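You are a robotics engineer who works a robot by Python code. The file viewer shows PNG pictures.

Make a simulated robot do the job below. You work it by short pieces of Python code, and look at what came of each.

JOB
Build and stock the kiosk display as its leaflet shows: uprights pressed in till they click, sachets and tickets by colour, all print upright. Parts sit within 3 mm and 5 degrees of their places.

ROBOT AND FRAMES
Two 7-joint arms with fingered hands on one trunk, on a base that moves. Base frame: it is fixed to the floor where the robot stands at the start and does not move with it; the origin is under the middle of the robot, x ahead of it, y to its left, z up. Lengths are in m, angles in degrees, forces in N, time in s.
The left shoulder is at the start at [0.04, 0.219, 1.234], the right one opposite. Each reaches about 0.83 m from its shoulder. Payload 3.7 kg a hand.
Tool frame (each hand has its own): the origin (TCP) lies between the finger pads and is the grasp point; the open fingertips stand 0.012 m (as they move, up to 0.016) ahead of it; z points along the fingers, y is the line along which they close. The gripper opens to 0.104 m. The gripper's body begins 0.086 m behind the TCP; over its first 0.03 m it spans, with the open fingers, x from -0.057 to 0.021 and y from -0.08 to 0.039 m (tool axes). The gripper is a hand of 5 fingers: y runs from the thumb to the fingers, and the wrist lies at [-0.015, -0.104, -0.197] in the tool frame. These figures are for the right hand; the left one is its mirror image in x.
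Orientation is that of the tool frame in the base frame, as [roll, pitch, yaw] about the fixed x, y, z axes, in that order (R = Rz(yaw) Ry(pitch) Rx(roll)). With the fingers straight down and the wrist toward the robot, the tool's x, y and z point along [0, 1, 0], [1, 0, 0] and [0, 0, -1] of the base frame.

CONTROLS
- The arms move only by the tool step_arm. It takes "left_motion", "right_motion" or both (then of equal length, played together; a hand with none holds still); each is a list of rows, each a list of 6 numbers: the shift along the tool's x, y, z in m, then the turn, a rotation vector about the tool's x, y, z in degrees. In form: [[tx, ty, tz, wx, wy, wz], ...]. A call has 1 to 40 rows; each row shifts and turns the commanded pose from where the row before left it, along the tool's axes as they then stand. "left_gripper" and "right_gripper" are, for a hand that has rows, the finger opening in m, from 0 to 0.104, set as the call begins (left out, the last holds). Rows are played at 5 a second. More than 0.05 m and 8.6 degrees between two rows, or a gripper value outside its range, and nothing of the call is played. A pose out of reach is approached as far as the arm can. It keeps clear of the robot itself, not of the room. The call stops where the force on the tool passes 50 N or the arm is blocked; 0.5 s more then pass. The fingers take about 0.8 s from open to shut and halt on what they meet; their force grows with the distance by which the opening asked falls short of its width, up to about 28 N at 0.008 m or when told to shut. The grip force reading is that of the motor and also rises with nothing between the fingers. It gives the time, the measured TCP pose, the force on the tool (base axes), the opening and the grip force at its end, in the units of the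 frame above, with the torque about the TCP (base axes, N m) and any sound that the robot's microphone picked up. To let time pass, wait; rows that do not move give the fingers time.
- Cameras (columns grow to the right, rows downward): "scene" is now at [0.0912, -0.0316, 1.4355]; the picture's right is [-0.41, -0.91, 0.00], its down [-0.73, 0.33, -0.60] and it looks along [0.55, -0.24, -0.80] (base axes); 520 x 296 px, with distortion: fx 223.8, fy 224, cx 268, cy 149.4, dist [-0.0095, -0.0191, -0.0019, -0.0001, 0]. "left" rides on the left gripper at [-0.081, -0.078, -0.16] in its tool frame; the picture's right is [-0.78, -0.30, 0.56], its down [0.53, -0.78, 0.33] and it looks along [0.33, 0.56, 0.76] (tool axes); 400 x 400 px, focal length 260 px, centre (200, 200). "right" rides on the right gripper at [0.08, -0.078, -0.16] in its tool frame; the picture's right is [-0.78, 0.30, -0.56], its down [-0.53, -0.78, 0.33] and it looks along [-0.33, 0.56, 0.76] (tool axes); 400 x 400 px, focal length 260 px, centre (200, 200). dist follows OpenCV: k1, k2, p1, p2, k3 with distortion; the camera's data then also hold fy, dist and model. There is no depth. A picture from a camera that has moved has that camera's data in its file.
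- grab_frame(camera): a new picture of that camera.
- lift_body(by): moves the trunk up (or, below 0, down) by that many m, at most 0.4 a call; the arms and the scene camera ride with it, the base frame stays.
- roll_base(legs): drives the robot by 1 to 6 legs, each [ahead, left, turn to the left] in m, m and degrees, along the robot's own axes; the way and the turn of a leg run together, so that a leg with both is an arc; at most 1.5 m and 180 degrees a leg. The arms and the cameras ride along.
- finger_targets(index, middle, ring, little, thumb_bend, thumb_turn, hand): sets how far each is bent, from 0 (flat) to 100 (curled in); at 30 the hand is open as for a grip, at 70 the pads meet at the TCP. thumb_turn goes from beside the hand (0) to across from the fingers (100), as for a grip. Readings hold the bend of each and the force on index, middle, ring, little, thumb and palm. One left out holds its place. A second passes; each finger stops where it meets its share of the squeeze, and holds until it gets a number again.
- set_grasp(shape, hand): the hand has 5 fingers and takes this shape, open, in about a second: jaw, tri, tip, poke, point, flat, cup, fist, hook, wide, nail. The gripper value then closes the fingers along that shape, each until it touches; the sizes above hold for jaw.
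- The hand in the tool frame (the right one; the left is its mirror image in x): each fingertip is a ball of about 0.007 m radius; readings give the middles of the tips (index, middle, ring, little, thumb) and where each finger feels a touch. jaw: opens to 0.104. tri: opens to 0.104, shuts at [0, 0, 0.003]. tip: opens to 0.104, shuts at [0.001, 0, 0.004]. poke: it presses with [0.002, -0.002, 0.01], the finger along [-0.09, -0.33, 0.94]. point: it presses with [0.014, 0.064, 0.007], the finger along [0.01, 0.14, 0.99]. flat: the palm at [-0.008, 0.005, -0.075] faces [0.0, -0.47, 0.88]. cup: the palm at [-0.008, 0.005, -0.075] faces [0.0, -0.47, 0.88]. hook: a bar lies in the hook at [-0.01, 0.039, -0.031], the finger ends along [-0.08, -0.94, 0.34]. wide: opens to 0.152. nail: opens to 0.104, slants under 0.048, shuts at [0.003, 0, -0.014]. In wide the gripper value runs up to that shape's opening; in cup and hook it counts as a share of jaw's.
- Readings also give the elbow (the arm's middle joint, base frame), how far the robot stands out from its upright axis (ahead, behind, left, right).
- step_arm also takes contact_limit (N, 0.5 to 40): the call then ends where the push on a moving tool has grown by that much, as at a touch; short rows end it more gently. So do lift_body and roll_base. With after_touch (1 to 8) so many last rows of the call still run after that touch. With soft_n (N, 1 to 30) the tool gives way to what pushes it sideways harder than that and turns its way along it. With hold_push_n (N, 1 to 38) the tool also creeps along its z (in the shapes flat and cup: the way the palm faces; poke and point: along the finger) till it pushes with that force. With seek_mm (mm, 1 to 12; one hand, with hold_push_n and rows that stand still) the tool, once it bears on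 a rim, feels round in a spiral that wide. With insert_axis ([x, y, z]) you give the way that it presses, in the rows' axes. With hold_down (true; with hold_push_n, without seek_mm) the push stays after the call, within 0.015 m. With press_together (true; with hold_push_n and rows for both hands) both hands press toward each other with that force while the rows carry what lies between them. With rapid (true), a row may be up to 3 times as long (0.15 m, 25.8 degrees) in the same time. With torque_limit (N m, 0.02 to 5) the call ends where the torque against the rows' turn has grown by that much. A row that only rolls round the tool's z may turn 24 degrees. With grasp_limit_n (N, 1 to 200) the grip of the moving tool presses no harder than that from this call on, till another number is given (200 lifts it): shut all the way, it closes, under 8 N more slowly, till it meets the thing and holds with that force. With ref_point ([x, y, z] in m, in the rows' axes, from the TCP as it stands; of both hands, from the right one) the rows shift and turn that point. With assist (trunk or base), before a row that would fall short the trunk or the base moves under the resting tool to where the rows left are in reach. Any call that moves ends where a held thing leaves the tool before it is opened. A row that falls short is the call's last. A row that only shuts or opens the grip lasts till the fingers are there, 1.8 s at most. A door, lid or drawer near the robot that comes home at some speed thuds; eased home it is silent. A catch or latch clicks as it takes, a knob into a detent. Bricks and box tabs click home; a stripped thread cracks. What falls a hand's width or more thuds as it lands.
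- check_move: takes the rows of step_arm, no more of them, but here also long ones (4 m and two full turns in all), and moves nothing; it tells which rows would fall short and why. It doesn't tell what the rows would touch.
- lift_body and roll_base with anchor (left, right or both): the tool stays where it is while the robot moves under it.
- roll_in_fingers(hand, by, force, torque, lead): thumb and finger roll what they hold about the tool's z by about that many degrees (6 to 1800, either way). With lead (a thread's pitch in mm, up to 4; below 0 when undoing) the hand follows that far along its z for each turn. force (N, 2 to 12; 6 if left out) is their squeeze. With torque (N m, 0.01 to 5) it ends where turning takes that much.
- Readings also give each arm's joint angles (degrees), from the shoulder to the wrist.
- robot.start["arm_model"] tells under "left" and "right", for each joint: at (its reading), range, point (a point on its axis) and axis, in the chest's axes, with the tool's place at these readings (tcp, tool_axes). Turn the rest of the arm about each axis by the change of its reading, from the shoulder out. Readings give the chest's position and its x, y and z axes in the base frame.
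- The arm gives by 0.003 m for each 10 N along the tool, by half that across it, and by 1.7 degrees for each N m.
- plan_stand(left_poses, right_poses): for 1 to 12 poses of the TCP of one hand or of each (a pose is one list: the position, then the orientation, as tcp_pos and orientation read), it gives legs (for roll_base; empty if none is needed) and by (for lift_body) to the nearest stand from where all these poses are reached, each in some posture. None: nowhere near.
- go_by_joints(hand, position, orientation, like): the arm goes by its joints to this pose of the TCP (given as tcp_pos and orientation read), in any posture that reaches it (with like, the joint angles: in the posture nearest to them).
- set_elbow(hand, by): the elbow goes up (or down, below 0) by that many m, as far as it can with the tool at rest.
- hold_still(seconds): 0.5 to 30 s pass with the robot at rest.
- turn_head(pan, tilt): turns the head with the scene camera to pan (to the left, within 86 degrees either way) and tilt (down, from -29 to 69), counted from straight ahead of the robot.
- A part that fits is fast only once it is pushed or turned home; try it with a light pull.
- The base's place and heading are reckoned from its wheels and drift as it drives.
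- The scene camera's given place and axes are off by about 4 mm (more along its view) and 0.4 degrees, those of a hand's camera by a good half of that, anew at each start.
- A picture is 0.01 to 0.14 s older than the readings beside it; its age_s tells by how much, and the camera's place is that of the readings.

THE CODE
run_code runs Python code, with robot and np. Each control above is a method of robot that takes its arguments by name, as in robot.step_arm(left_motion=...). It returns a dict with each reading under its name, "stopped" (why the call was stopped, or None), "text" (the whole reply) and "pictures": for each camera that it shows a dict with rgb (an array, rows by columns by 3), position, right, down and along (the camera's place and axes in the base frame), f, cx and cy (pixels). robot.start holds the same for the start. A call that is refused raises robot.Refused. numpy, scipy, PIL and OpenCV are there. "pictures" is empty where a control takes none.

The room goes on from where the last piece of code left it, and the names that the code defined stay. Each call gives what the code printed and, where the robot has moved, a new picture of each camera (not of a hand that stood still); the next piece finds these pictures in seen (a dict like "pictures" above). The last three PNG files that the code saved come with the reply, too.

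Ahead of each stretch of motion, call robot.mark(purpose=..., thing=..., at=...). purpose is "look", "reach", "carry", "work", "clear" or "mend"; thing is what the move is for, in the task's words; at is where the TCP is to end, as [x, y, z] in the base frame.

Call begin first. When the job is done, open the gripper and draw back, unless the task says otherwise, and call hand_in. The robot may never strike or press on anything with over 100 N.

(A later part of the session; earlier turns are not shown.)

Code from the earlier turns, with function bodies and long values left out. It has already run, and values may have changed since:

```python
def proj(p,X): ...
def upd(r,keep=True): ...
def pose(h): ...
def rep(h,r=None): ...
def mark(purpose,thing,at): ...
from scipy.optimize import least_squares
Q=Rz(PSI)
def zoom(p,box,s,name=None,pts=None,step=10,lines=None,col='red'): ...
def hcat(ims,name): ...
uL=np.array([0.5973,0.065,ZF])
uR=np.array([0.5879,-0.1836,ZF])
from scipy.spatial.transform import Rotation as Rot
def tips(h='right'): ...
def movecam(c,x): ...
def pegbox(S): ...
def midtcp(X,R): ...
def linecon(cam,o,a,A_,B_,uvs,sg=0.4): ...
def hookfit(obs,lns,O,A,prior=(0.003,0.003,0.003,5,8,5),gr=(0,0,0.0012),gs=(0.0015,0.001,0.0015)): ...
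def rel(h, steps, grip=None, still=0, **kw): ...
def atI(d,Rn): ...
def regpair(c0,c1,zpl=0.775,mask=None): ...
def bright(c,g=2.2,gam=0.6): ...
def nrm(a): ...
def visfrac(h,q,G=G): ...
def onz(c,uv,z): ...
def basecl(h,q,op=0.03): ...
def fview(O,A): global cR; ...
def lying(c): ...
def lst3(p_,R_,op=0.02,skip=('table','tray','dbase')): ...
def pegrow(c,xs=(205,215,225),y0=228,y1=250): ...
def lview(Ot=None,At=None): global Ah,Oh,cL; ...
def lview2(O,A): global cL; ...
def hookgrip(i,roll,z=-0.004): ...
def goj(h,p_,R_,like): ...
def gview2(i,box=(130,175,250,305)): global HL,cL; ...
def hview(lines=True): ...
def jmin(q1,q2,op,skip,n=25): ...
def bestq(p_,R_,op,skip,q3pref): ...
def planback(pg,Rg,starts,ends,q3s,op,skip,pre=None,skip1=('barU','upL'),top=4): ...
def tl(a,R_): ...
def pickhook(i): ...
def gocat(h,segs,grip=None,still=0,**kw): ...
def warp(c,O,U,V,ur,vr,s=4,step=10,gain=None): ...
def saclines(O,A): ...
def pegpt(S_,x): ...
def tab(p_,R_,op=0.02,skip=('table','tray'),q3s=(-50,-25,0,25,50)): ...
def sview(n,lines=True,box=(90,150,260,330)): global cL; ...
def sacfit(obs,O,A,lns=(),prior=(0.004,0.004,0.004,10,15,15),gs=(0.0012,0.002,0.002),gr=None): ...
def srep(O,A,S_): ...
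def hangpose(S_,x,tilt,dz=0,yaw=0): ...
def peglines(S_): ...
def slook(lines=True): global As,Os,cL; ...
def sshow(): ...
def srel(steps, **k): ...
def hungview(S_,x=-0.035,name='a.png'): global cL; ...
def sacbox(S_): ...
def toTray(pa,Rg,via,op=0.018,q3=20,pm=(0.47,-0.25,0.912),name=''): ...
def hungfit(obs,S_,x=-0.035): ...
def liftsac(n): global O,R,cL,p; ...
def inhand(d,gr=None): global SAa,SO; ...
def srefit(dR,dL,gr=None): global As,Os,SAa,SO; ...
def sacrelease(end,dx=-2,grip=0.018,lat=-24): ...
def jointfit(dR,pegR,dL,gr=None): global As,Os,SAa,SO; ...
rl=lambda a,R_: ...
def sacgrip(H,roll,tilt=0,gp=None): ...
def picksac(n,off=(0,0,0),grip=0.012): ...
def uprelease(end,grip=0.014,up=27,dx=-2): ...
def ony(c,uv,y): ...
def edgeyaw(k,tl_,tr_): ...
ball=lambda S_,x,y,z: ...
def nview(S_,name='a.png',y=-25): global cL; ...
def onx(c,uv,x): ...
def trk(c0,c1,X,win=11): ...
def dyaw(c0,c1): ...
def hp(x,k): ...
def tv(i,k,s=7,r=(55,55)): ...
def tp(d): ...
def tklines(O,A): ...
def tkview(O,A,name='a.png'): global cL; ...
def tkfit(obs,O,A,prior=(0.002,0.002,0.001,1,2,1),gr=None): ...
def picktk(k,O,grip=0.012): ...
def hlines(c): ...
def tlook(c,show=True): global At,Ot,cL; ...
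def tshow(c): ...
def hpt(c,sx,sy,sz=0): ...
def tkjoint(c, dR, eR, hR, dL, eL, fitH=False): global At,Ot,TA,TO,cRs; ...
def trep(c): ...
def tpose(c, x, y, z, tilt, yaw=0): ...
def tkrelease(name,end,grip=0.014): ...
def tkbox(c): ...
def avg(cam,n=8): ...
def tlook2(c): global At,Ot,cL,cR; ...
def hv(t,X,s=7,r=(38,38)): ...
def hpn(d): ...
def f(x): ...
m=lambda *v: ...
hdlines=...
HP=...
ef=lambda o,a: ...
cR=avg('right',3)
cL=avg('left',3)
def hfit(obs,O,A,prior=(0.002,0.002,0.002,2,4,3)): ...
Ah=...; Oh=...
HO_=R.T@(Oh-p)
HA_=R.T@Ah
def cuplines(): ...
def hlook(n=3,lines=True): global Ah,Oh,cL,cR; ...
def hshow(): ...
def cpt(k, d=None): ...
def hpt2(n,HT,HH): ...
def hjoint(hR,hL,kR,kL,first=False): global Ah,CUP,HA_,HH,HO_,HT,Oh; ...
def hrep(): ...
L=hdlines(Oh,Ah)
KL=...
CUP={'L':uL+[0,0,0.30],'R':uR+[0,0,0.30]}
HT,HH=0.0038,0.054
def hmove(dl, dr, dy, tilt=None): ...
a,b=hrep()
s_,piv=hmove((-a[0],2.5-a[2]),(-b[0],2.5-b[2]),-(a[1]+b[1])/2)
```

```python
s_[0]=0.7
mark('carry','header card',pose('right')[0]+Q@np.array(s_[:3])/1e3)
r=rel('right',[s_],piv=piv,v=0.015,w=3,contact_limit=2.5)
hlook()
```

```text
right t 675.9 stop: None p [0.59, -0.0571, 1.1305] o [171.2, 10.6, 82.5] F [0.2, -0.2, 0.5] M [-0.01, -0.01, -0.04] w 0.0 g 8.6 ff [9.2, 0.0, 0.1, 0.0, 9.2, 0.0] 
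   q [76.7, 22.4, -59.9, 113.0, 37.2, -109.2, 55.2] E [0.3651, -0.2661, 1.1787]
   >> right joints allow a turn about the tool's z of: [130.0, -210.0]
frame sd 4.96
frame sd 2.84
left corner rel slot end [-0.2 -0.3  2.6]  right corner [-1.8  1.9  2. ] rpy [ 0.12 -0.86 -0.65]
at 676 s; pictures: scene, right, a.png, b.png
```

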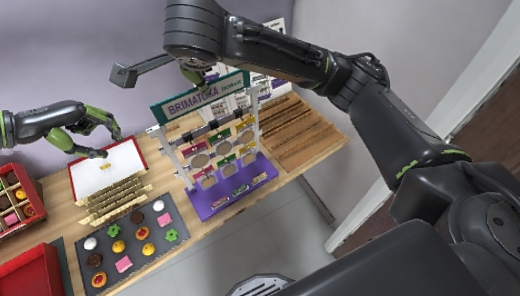

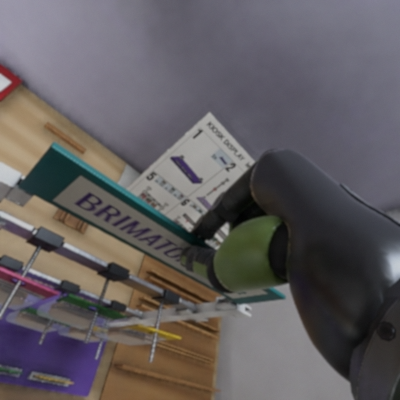

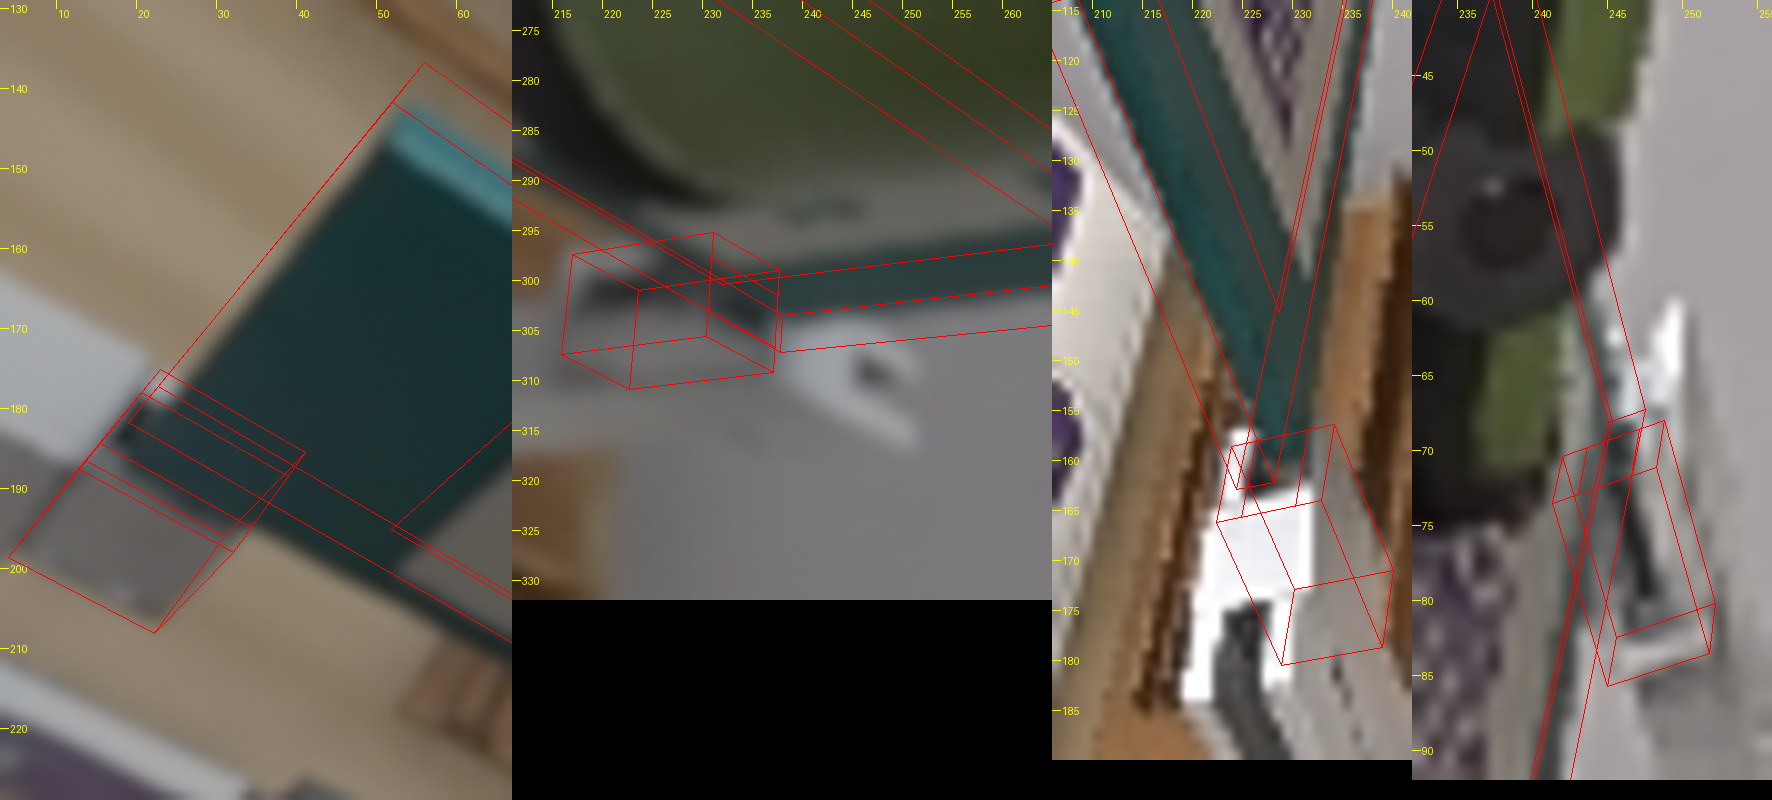

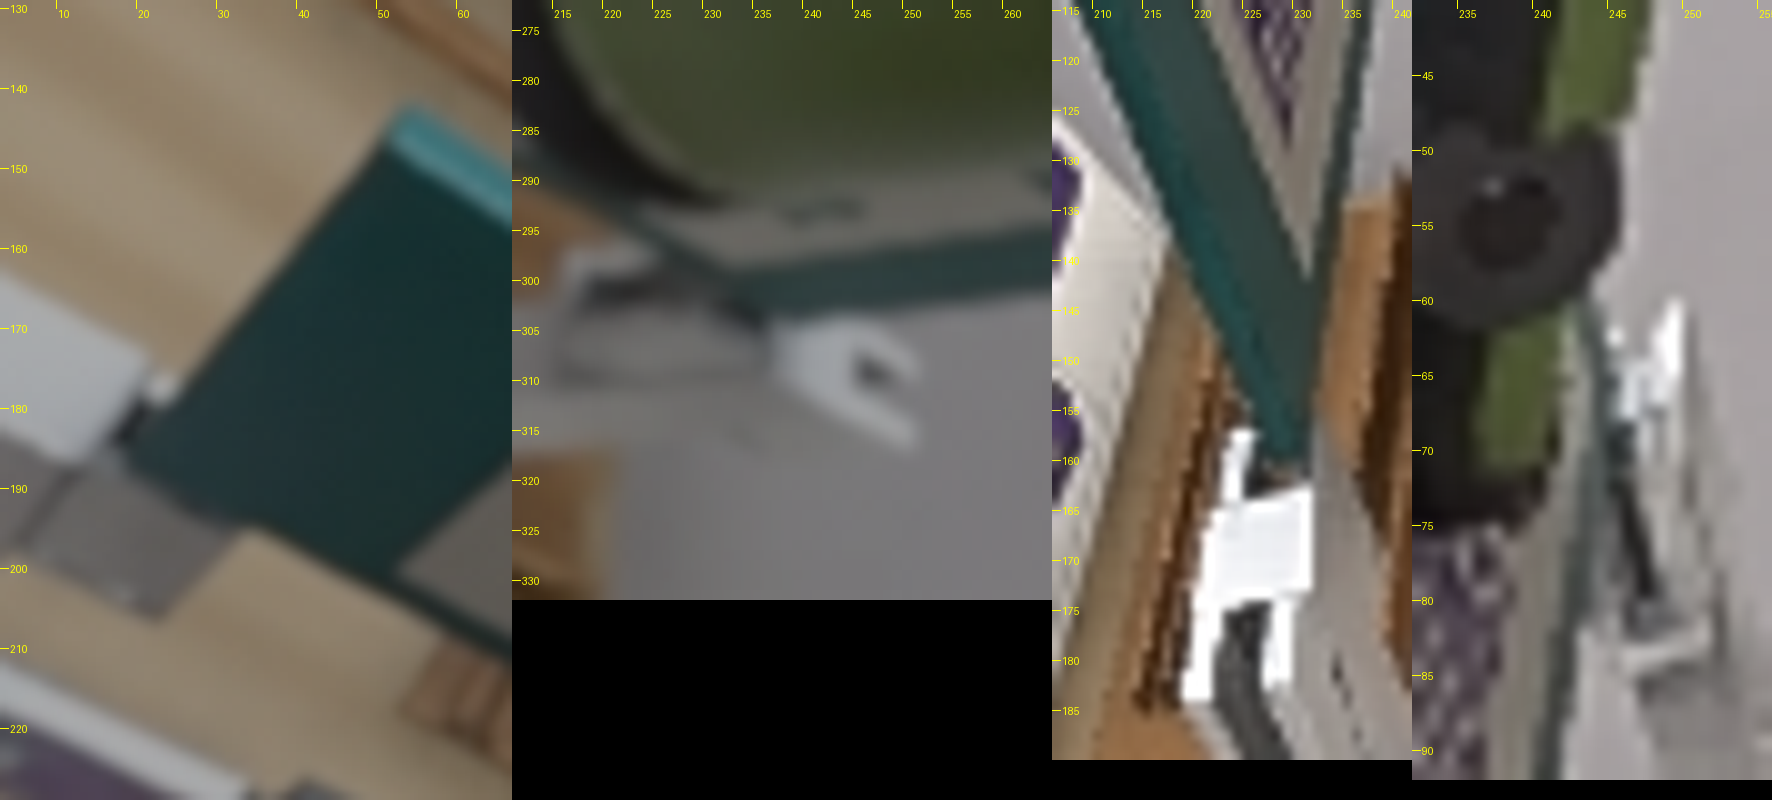

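```python
def hside():
    hcat([zoom(bright(cR,1.6,0.8),(262,282,295,312),14,step=5),zoom(cL,(195,90,225,125),12,step=5)],'c.png')
hside()
hjoint({'fBL':(18.3,187),'fTL':(50.7,146.3),'bTL':(54,141.7),'fBR':(237,304.3)},{'bBL':(227.5,161),'fBL':(231,160.3),'fBR':(245.7,67.5)},
 {('L',2.6,7.5,0):(20.7,179),('L',-2.6,7.5,0):(16.7,184),('L',-5.5,7.5,0):(13.3,187.3),('L',-5.5,19.5,-20):(22.7,206.7),('R',-5.5,7.5,0):(236.7,309),('R',-5.5,-19.5,0):(251.7,317.3),('R',5.5,-19.5,0):(252,306.8)},{k:v for k,v in KL.items() if k[0]=='L' or k[1]==-4.05})
print((tips()[[0,4]]-pose('right')[0])@pose('right')[1]*1e3)
```

```text
[-1.2 -2.8  0.3  0.2  0.5  0.4  1.  -0.3  0.4  0.4  0.2  0.4  0.5 -0.1  0.3 -1.7 -1.1  0.1  0.3  0.2  0.2  2.2  0.6  0.6 -0.7 -0.6 -0.9  0.5 -0.3  0.9  0.3
 -0.1 -0.2  0.5  0.5 -0.2 -0.5 -0.4 -0.5 -0.5 -0.2 -0.8 -0.3  0.2]
camR [-0.1 -0.7  0.8] camL [ 0.6  0.1 -0.2] cups [-0.  0. -0.] [ 0. -0.  0.] T,H [ 0. -0.]
left corner rel slot end [-2.6 -1.2  2.5]  right corner [1.2 1.  1. ] rpy [ 0.35 -0.92  0.72]
[[ 0.9  5.5  3.7]
 [ 1.  -7.9  2.9]]
at 676 s; pictures: c.png
```

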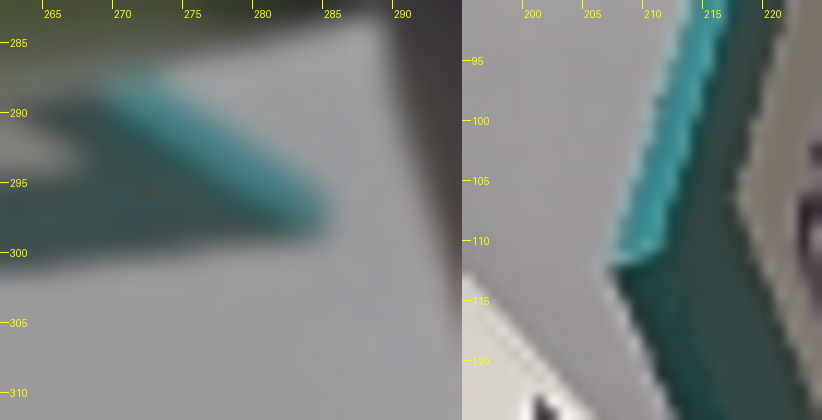

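```python
a,b=hrep(); s_,piv=hmove((-a[0],1.8-a[2]),(-b[0],1.8-b[2]),0); s_[0]*=0.7; print(np.round(s_,2))
mark('carry','header card',pose('right')[0]+Q@np.array(s_[:3])/1e3)
r=rel('right',[s_],piv=piv,v=0.002,w=1.2,still=1)
hlook(); hside()
```

```text
left corner rel slot end [-2.6 -1.2  2.5]  right corner [1.2 1.  1. ] rpy [ 0.35 -0.92  0.72]
[ 0.48  0.    0.05 -0.37  0.   -0.96]
right t 677.6 stop: None p [0.59, -0.0607, 1.1332] o [171.2, 10.9, 81.7] F [0.9, -0.4, -1.3] M [0.01, -0.04, 0.03] w 0.0 g 8.6 ff [9.3, 0.1, 0.1, 0.1, 9.2, 0.0] 
   q [83.4, 24.6, -66.8, 112.4, 42.8, -106.1, 61.0] E [0.3629, -0.2789, 1.2054]
   >> right joints allow a turn about the tool's z of: [130.0, -210.0]
frame sd 4.46
frame sd 2.54
left corner rel slot end [-0.9 -5.1  4.6]  right corner [-0.3 -2.9  4.3] rpy [ 0.05 -0.89 -0.08]
at 678 s; pictures: scene, a.png, b.png, c.png
```

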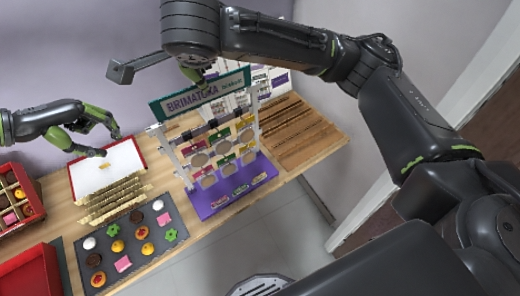

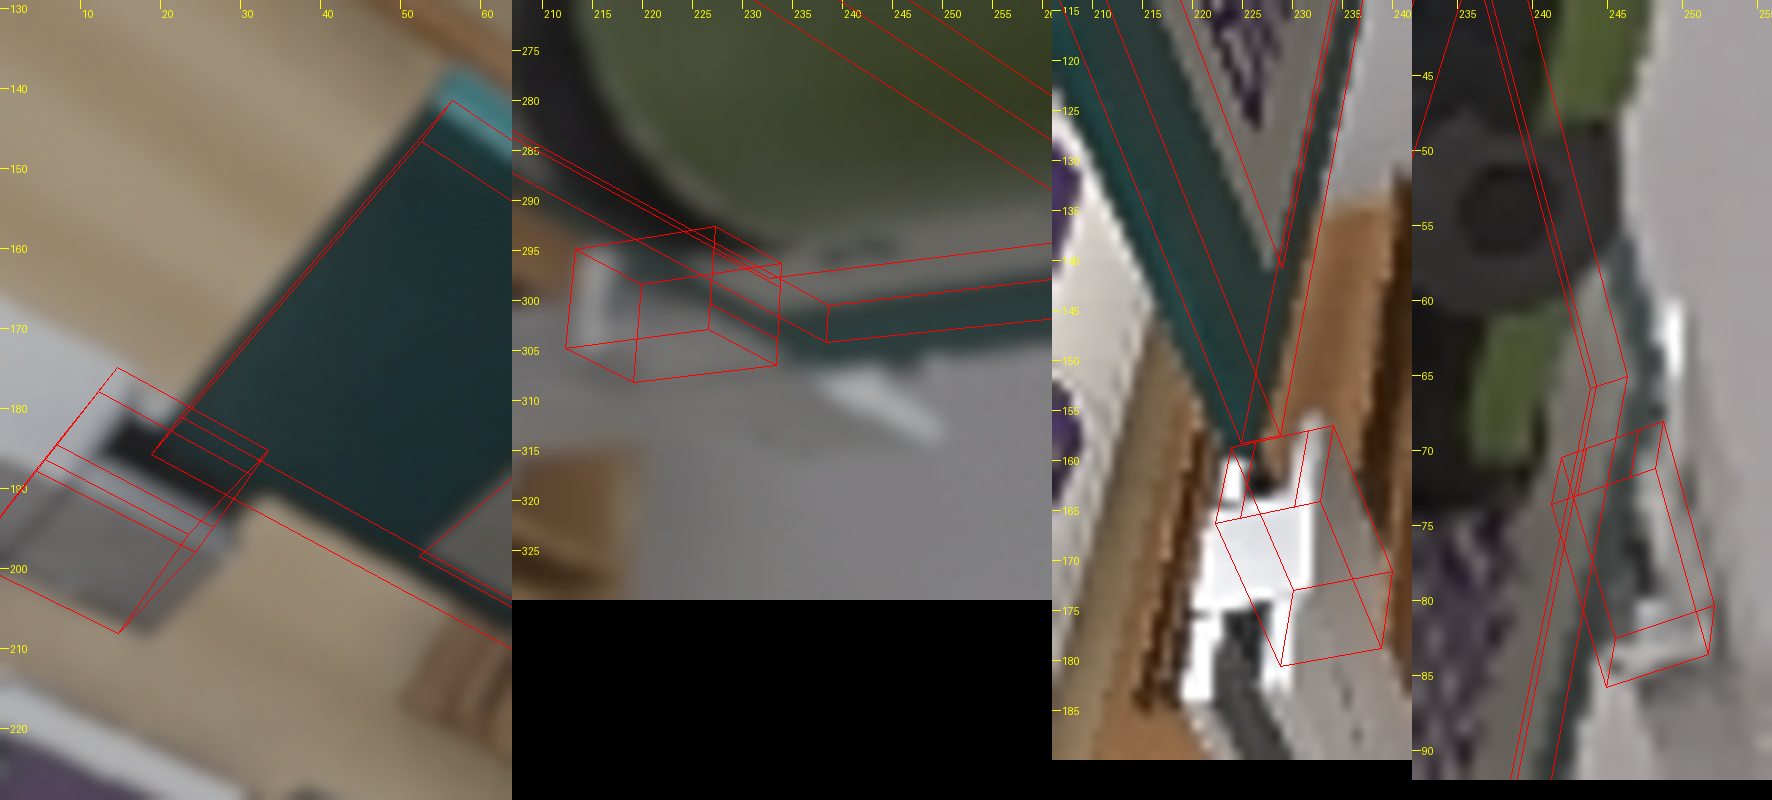

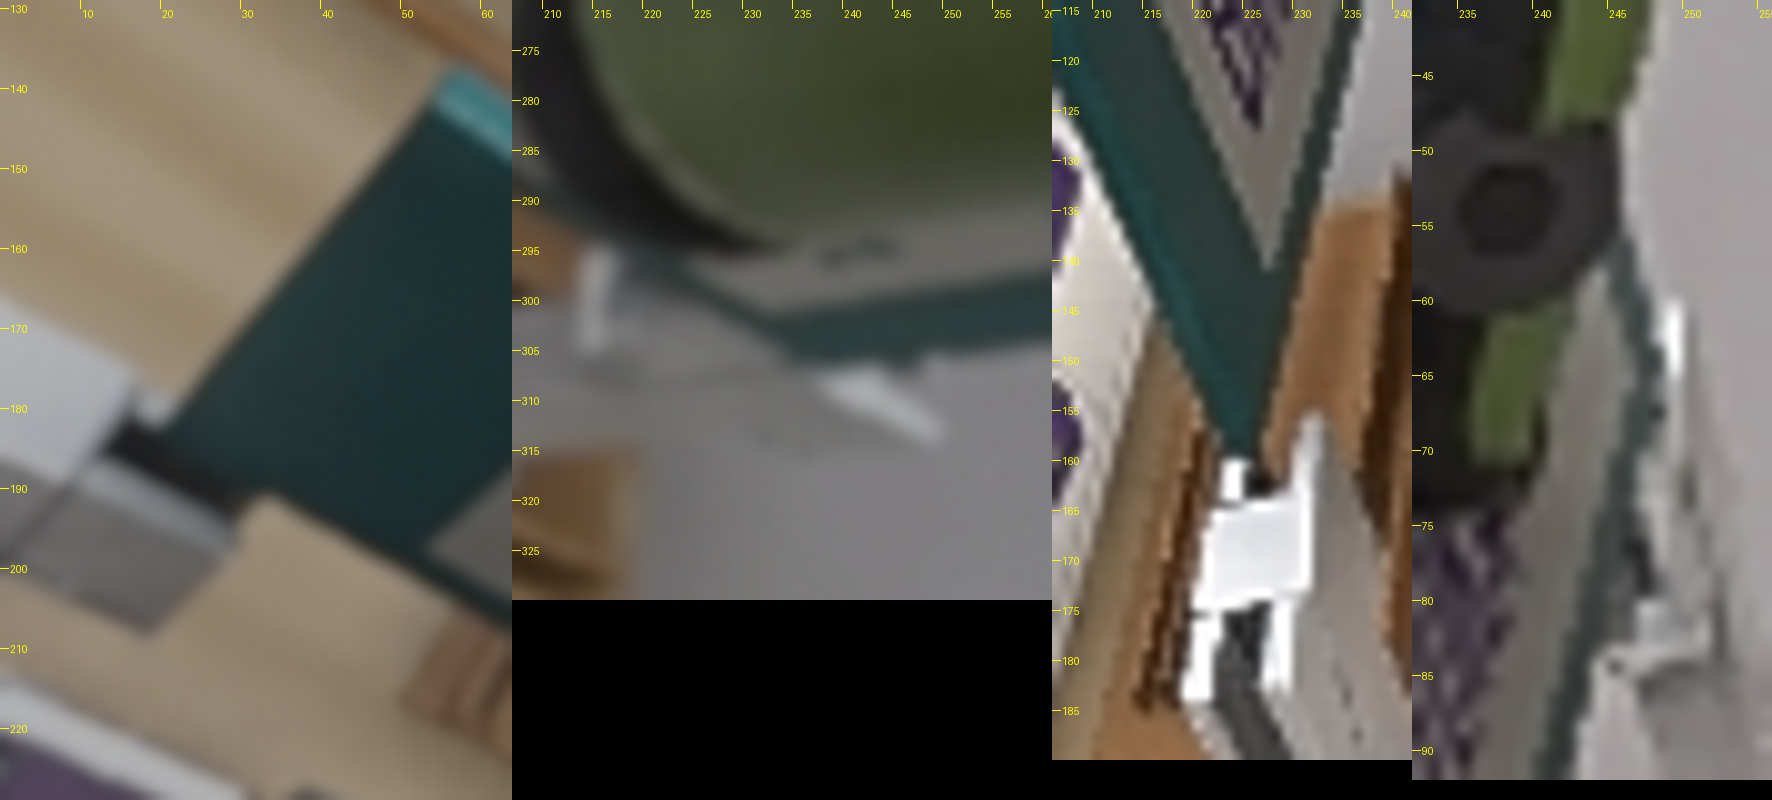

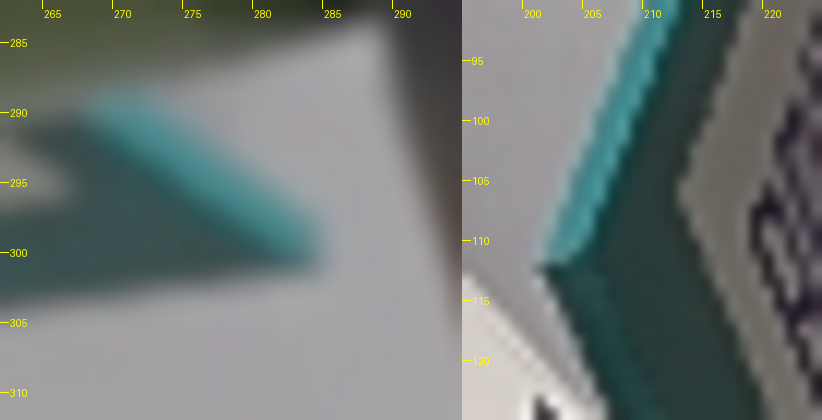

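```python
KL2={k:v for k,v in KL.items() if (k[0]=='L' and k[2]!=19.5) or k[1]==-4.05}
hjoint({'fBL':(19.3,184.3),'fTL':(53.5,141.7),'bTL':(57,137),'fBR':(236,307),'fTR':(284.7,301.7)},{'bBL':(223,160),'fBL':(226.3,159.3),'bTL':(201.5,112.2),'fTL':(205.7,111.3),'fBR':(248.7,66.5)},
 {('L',2.6,7.5,0):(16.7,181),('L',-2.6,7.5,0):(12.3,186),('L',-5.5,7.5,0):(9.3,189),('L',-5.5,19.5,-20):(18.3,208.5),('R',-5.5,-19.5,0):(250,314.7),('R',-5.5,19.5,-20):(213,305.7)},{k:tuple(np.array(v)+[-0.2,0]) for k,v in KL2.items()})
print((tips()[[0,4]]-pose('right')[0])@pose('right')[1]*1e3)
```

```text
[-0.2 -4.   0.3 -0.1  0.2  0.9  2.1  0.2 -3.1 -0.3  0.4  1.1  0.5  1.2  0.5 -0.3 -0.6 -0.7 -0.  -1.7 -0.3 -2.5 -0.9 -0.4 -0.3  0.6  1.5  1.8 -0.8  0.2  2.4
  0.2 -0.3  1.1  0.3  0.2  0.5  0.1 -0.5 -0.3 -0.6 -0.4 -0.3 -0.7 -0.   1. ]
camR [0.  1.1 0.2] camL [0.1 0.8 0.1] cups [-0. -0. -0.] [0. 0. 0.] T,H [0. 0.]
left corner rel slot end [ 1.5 -2.1  3.9]  right corner [-3.7  0.2  2.4] rpy [ 0.36  0.08 -1.52]
[[ 0.9  5.5  3.7]
 [ 1.  -7.9  2.9]]
at 678 s; pictures: none, as the robot has not moved
```

```python
c0R,c0L=cR,cL
r=upd(robot.hold_still(seconds=1.0)); rep('right',r)
cR=avg('right',3); cL=avg('left',3)
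hcat([zoom(bright(c_,1.3,0.85),(5,130,65,215),7,step=10) for c_ in (c0R,cR)]+[zoom(c_,(198,100,238,185),7,step=10) for c_ in (c0L,cL)],'a.png')
```

```text
right t 678.6 stop: None p [0.5901, -0.0607, 1.1331] o [171.2, 10.9, 81.7] F [0.6, 0.3, -0.3] M [0.0, 0.0, 0.01] w 0.0 g 9.2 ff [9.1, 0.0, 0.0, 0.0, 9.2, 0.0] 
   q [83.3, 24.6, -66.8, 112.4, 42.7, -106.1, 60.9] E [0.3629, -0.2789, 1.2054]
frame sd 0.63
frame sd 5.25
at 679 s; pictures: scene, a.png
```

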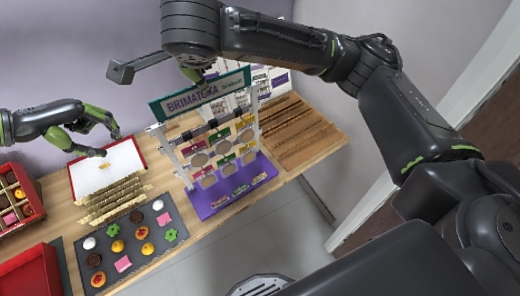

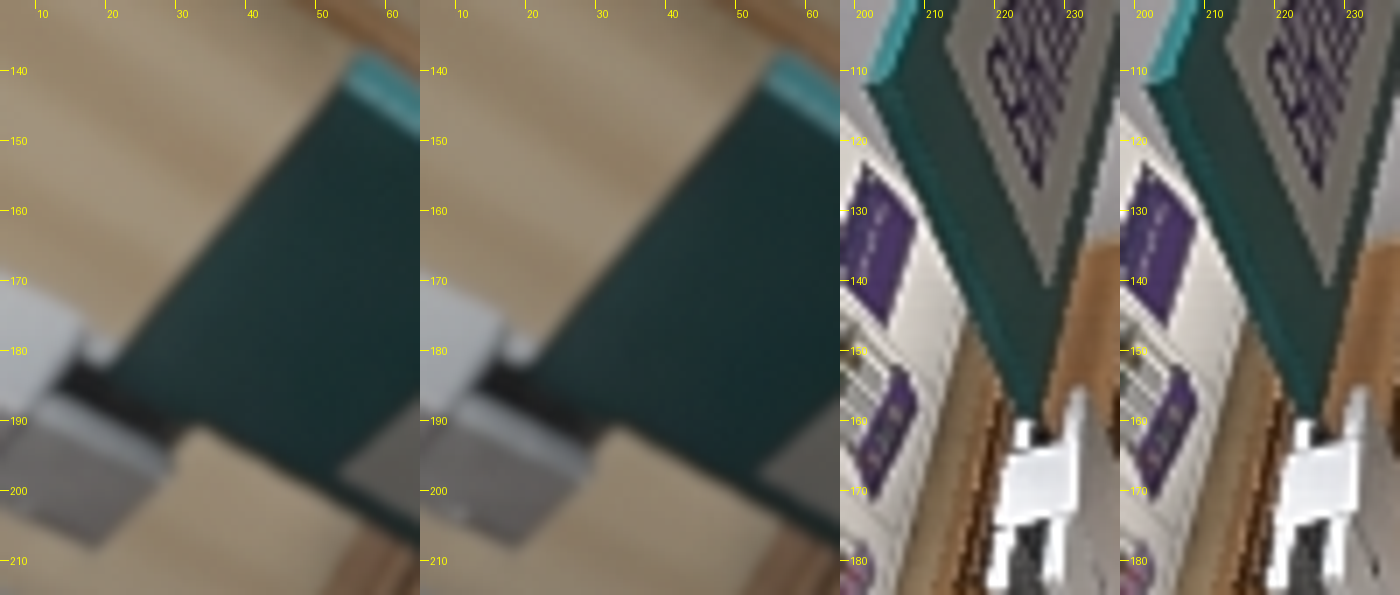

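```python
a,b=hrep(); s_,piv=hmove((-a[0]*0.8,2.0-a[2]),(-b[0]*0.7,6.0-b[2]),0.9); print(np.round(s_,2))
mark('carry','header card',pose('right')[0]+Q@np.array(s_[:3])/1e3)
r=rel('right',[s_],piv=piv,v=0.002,w=1.3,still=1)
hlook(); hside()
```

```text
left corner rel slot end [ 1.5 -2.1  3.9]  right corner [-3.7  0.2  2.4] rpy [ 0.36  0.08 -1.52]
[ 0.68  0.9   0.87 -1.37  0.    0.94]
right t 680.7 stop: None p [0.5913, -0.0559, 1.1323] o [171.1, 12.4, 82.5] F [0.5, -0.1, -0.2] M [0.02, 0.0, -0.01] w 0.0 g 9.2 ff [9.2, 0.0, 0.0, 0.0, 9.2, 0.0] 
   q [83.9, 23.9, -67.4, 112.2, 42.5, -106.4, 59.9] E [0.3646, -0.2737, 1.2095]
   >> right joints allow a turn about the tool's z of: [130.0, -210.0]
frame sd 3.39
frame sd 1.68
left corner rel slot end [ 0.9  1.5 -0.1]  right corner [-0.9  3.8  4.5] rpy [-1.14  0.1  -0.7 ]
at 681 s; pictures: scene, a.png, b.png, c.png
```

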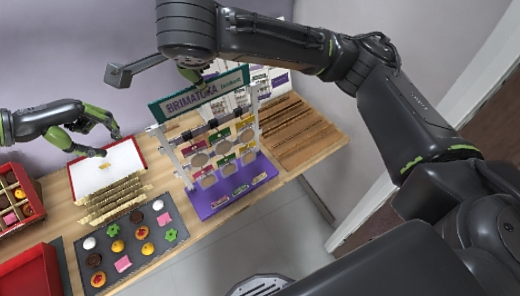

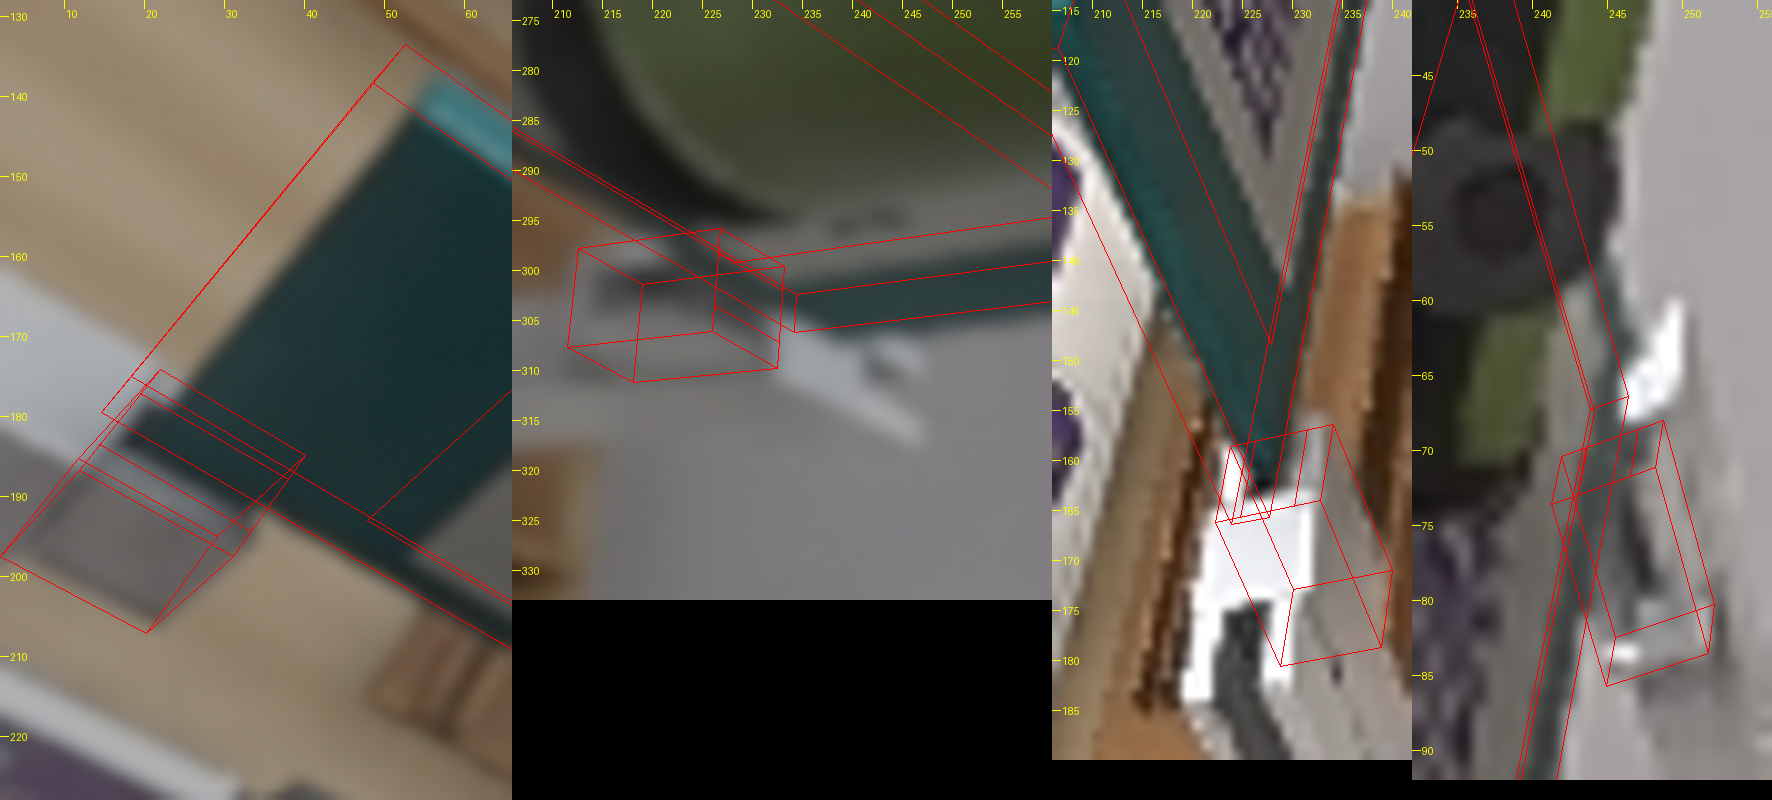

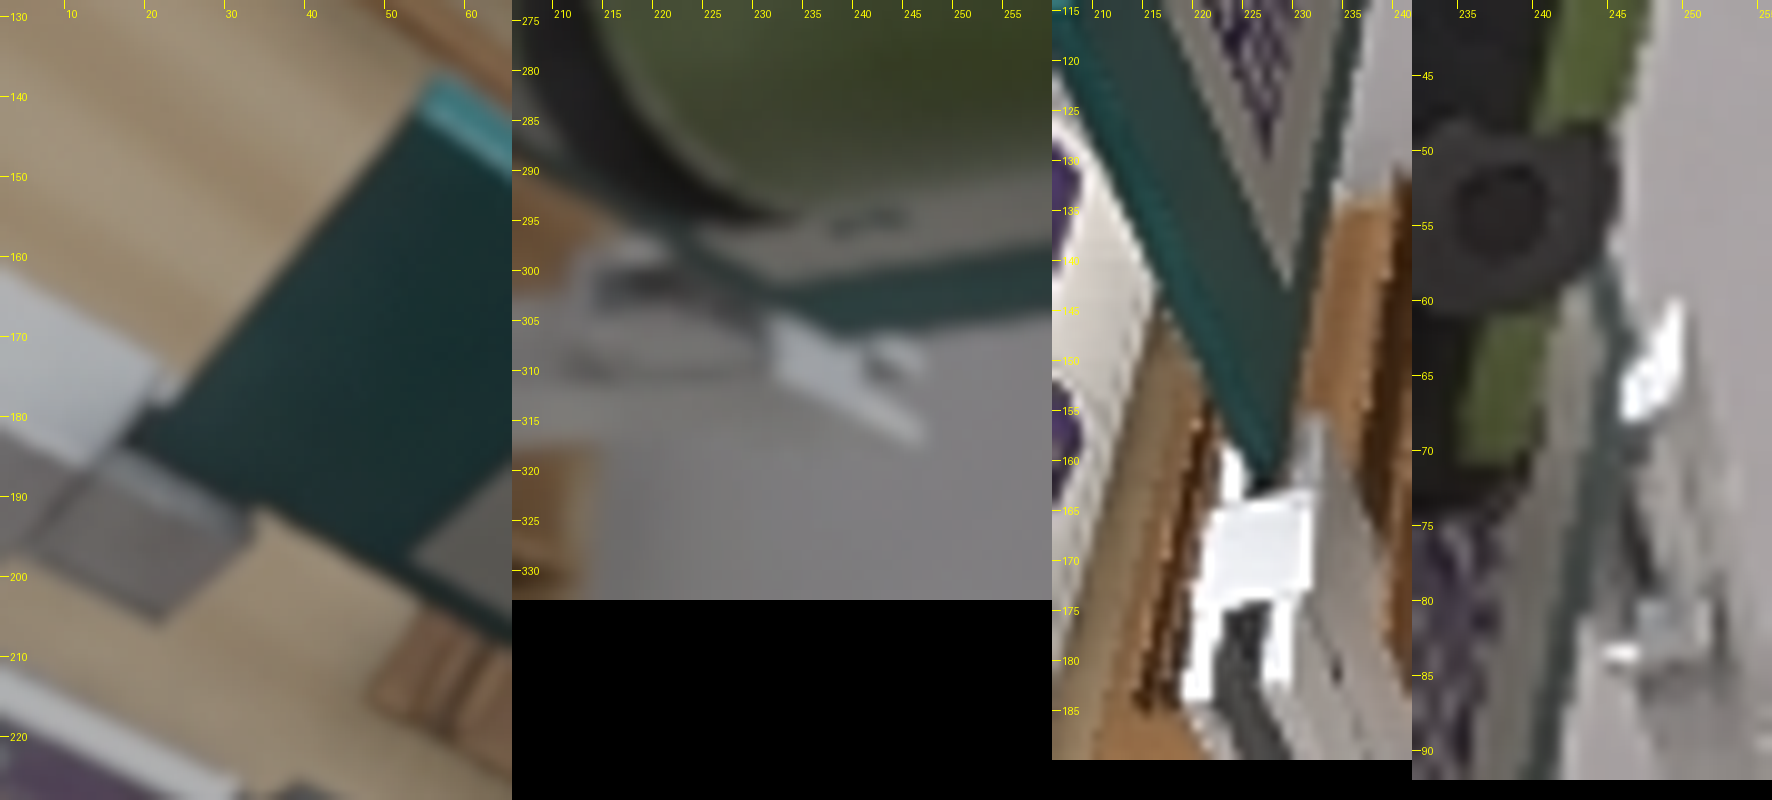

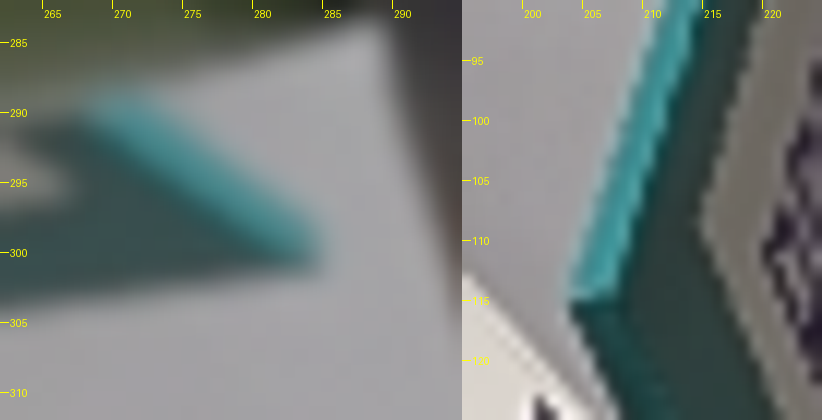

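```python
hjoint({'fTL':(53.5,141.7),'bTL':(57,137),'fBR':(238,306.8),'fTR':(284.7,301.7)},{'bBL':(225.3,162),'fBL':(228.5,161.5),'bTL':(203.8,115.3),'fTL':(208,114.7),'fBR':(246.6,66)},
 {('L',2.6,7.5,0):(19.5,178),('L',-2.6,7.5,0):(15.7,183),('L',-5.5,7.5,0):(12.5,186.5),('L',-5.5,19.5,-20):(21.5,206.3),('R',-5.5,7.5,0):(231.7,310.3),('R',-5.5,-19.5,0):(247.3,318),('R',5.5,-19.5,0):(247.8,307.7)},{k:tuple(np.array(v)+[-0.1,0]) for k,v in KL2.items()})
```

```text
[ 0.2 -0.5  0.1  0.3 -0.2  0.1 -0.4 -0.1 -0.1  1.2  0.2  0.8  0.8  0.  -0.2 -1.  -0.3 -4.6  1.3 -1.7 -0.7  0.2  0.2  0.1 -0.7  1.4  3.4 -0.2 -0.2 -0.3 -0.6
  0.5 -0.3  1.1  0.3  0.2  0.5  0.1 -0.4 -0.3 -0.5 -0.4 -0.2 -0.7  0.1  1.1]
camR [ 0.6 -0.8 -0.2] camL [ 0.1  0.7 -0. ] cups [-0.  0. -0.] [-0.  0.  0.] T,H [ 0. -0.]
left corner rel slot end [ 0.2 -1.3  1.5]  right corner [-1.   0.9  6.4] rpy [-1.23 -0.28 -0.53]
at 681 s; pictures: none, as the robot has not moved
```

```python
mark('carry','header card',pose('right')[0]-[0,0,0.0043])
r=rel('right',[[0,0,-4.3]],v=0.005,still=1)
hlook(); hside()
```

```text
right t 682.4 stop: None p [0.5906, -0.0571, 1.1292] o [171.1, 12.4, 82.5] F [-0.9, 0.0, -0.3] M [-0.01, 0.0, 0.0] w 0.0 g 8.8 ff [8.8, 0.0, 0.0, 0.0, 8.7, 0.1] 
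   q [83.4, 24.2, -67.7, 112.5, 42.0, -106.0, 60.0] E [0.365, -0.2771, 1.2065]
   >> right joints allow a turn about the tool's z of: [130.0, -210.0]
frame sd 3.52
frame sd 5.07
left corner rel slot end [-0.4 -2.6 -1.6]  right corner [-1.6 -0.3  3.3] rpy [-1.23 -0.28 -0.53]
at 682 s; pictures: scene, right, a.png, b.png, c.png
```

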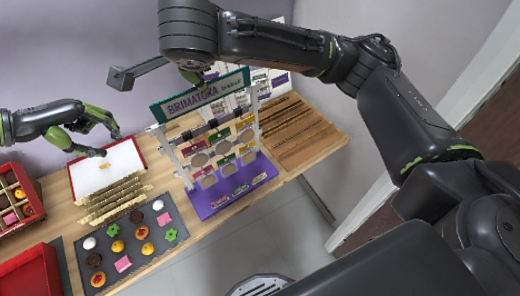

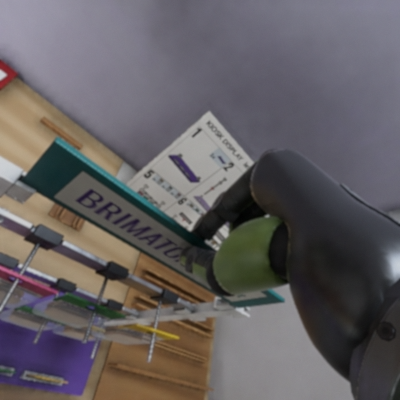

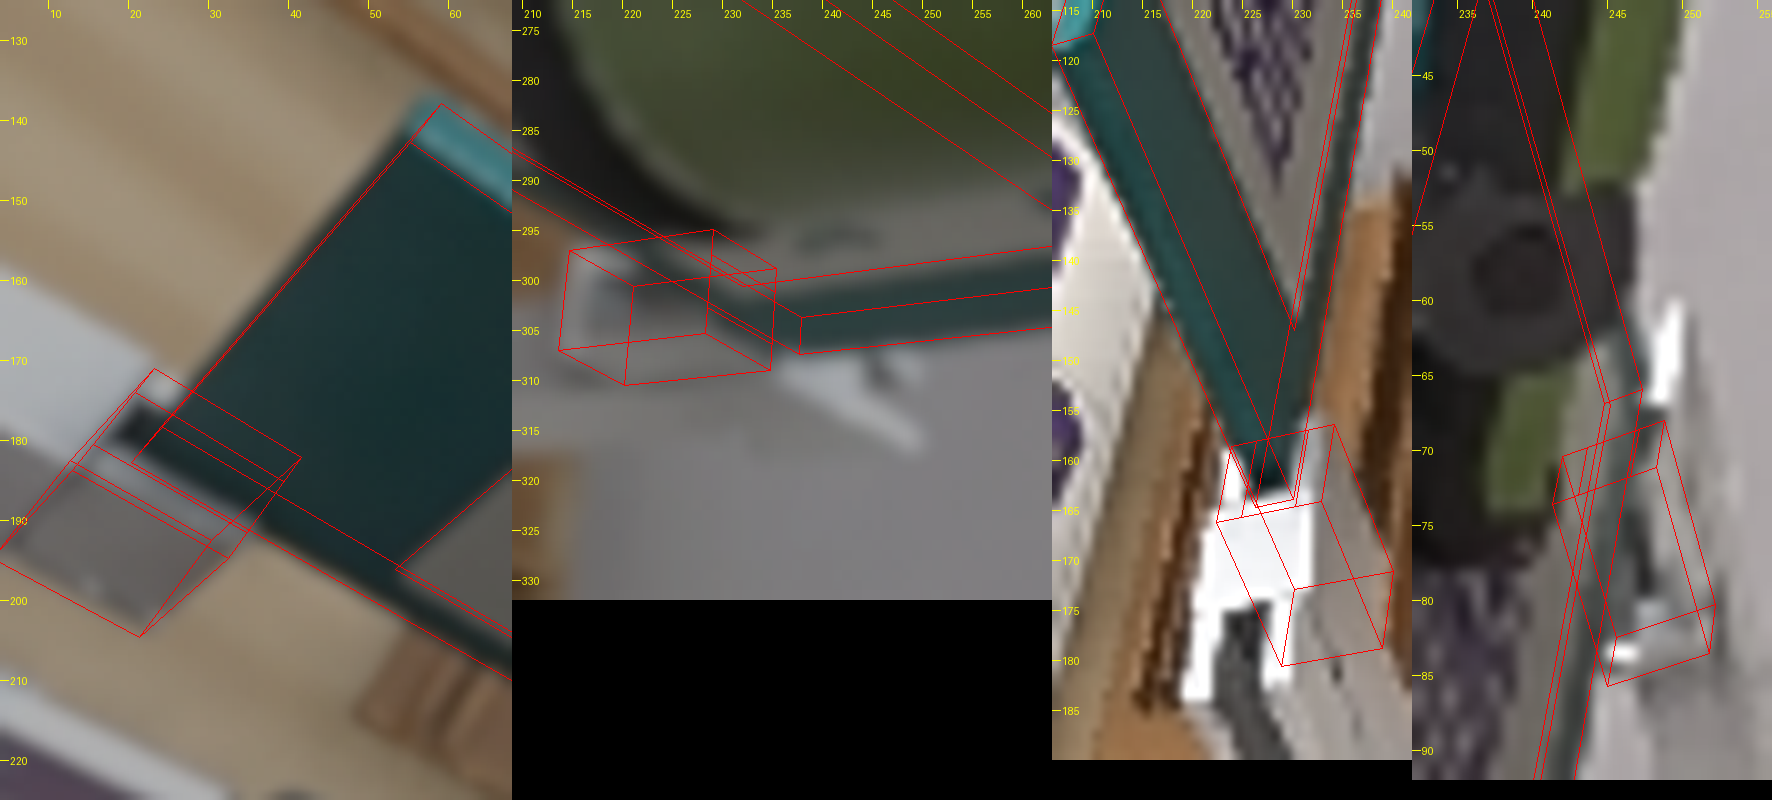

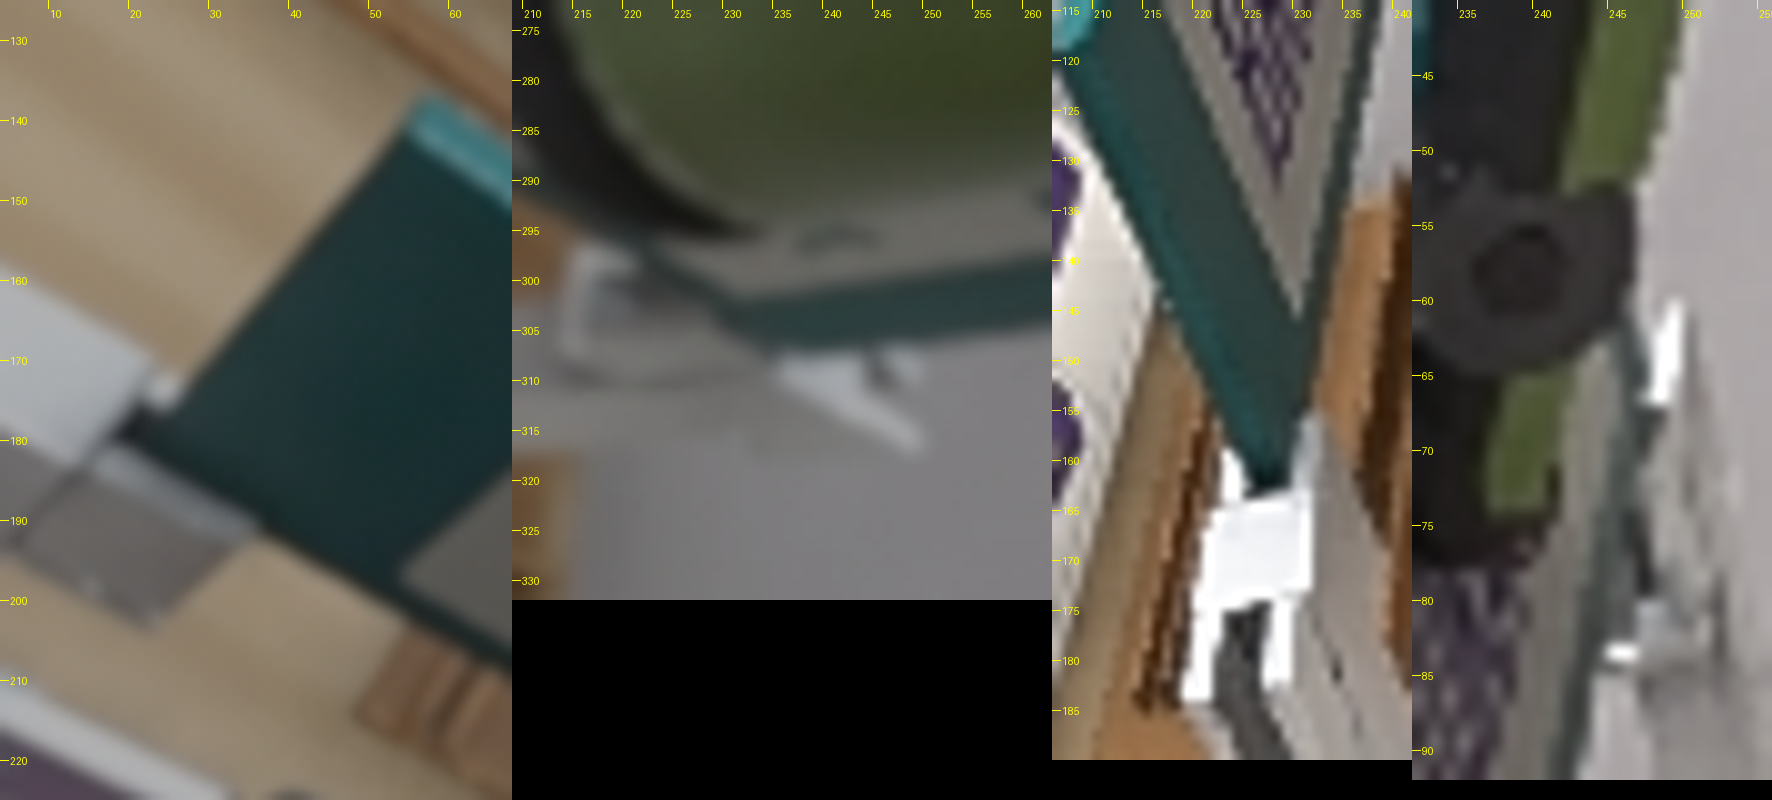

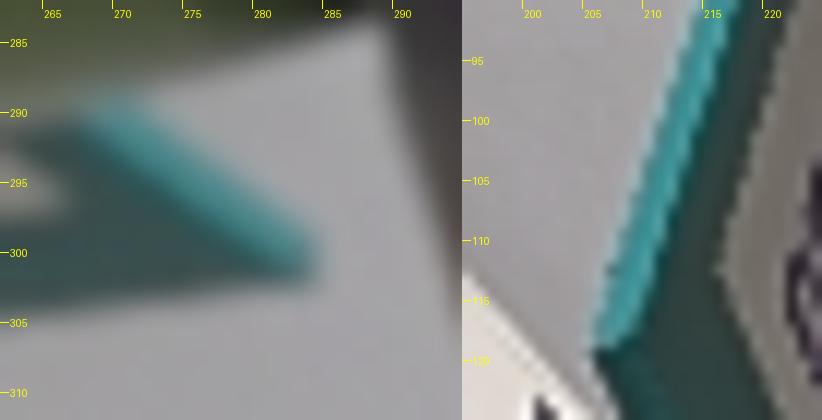

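```python
hjoint({'fTL':(53.8,141.2),'bTL':(57.2,136.5),'fBR':(237.5,307.3),'fTR':(284.5,302.3)},{'bTL':(205.5,119.3),'fTL':(209.7,118.5),'fBR':(247.7,67.7)},
 {('L',2.6,7.5,0):(20.7,175),('L',-2.6,7.5,0):(16.7,180),('L',-5.5,7.5,0):(13.5,183.3),('L',-5.5,19.5,-20):(22.5,204),('R',-5.5,7.5,0):(234.3,310),('R',-5.5,-19.5,0):(250.3,318),('R',5.5,-19.5,0):(250.8,307.7)},{k:tuple(np.array(v)+[-0.1,0]) for k,v in KL2.items()})
```

```text
[-0.1 -0.5  0.2  0.4 -0.   0.  -0.8  0.1  0.7  0.3 -0.4 -0.3 -0.4 -1.9  1.2 -2.  -0.5  0.   0.3  0.3 -0.5  1.2  4.1  0.1 -0.2 -0.4 -0.7  0.2 -0.2  1.2  0.4
  0.3  0.7  0.2 -0.4 -0.1 -0.5 -0.2 -0.2 -0.5  0.3  1. ]
camR [ 1.  -1.  -1.2] camL [ 0.3  0.4 -0.3] cups [-0.  0.  0.] [-0. -0.  0.] T,H [0. 0.]
left corner rel slot end [ 0.8 -1.9 -2.9]  right corner [-1.1  0.4  1.6] rpy [-1.13 -0.42 -0.71]
at 682 s; pictures: none, as the robot has not moved
```

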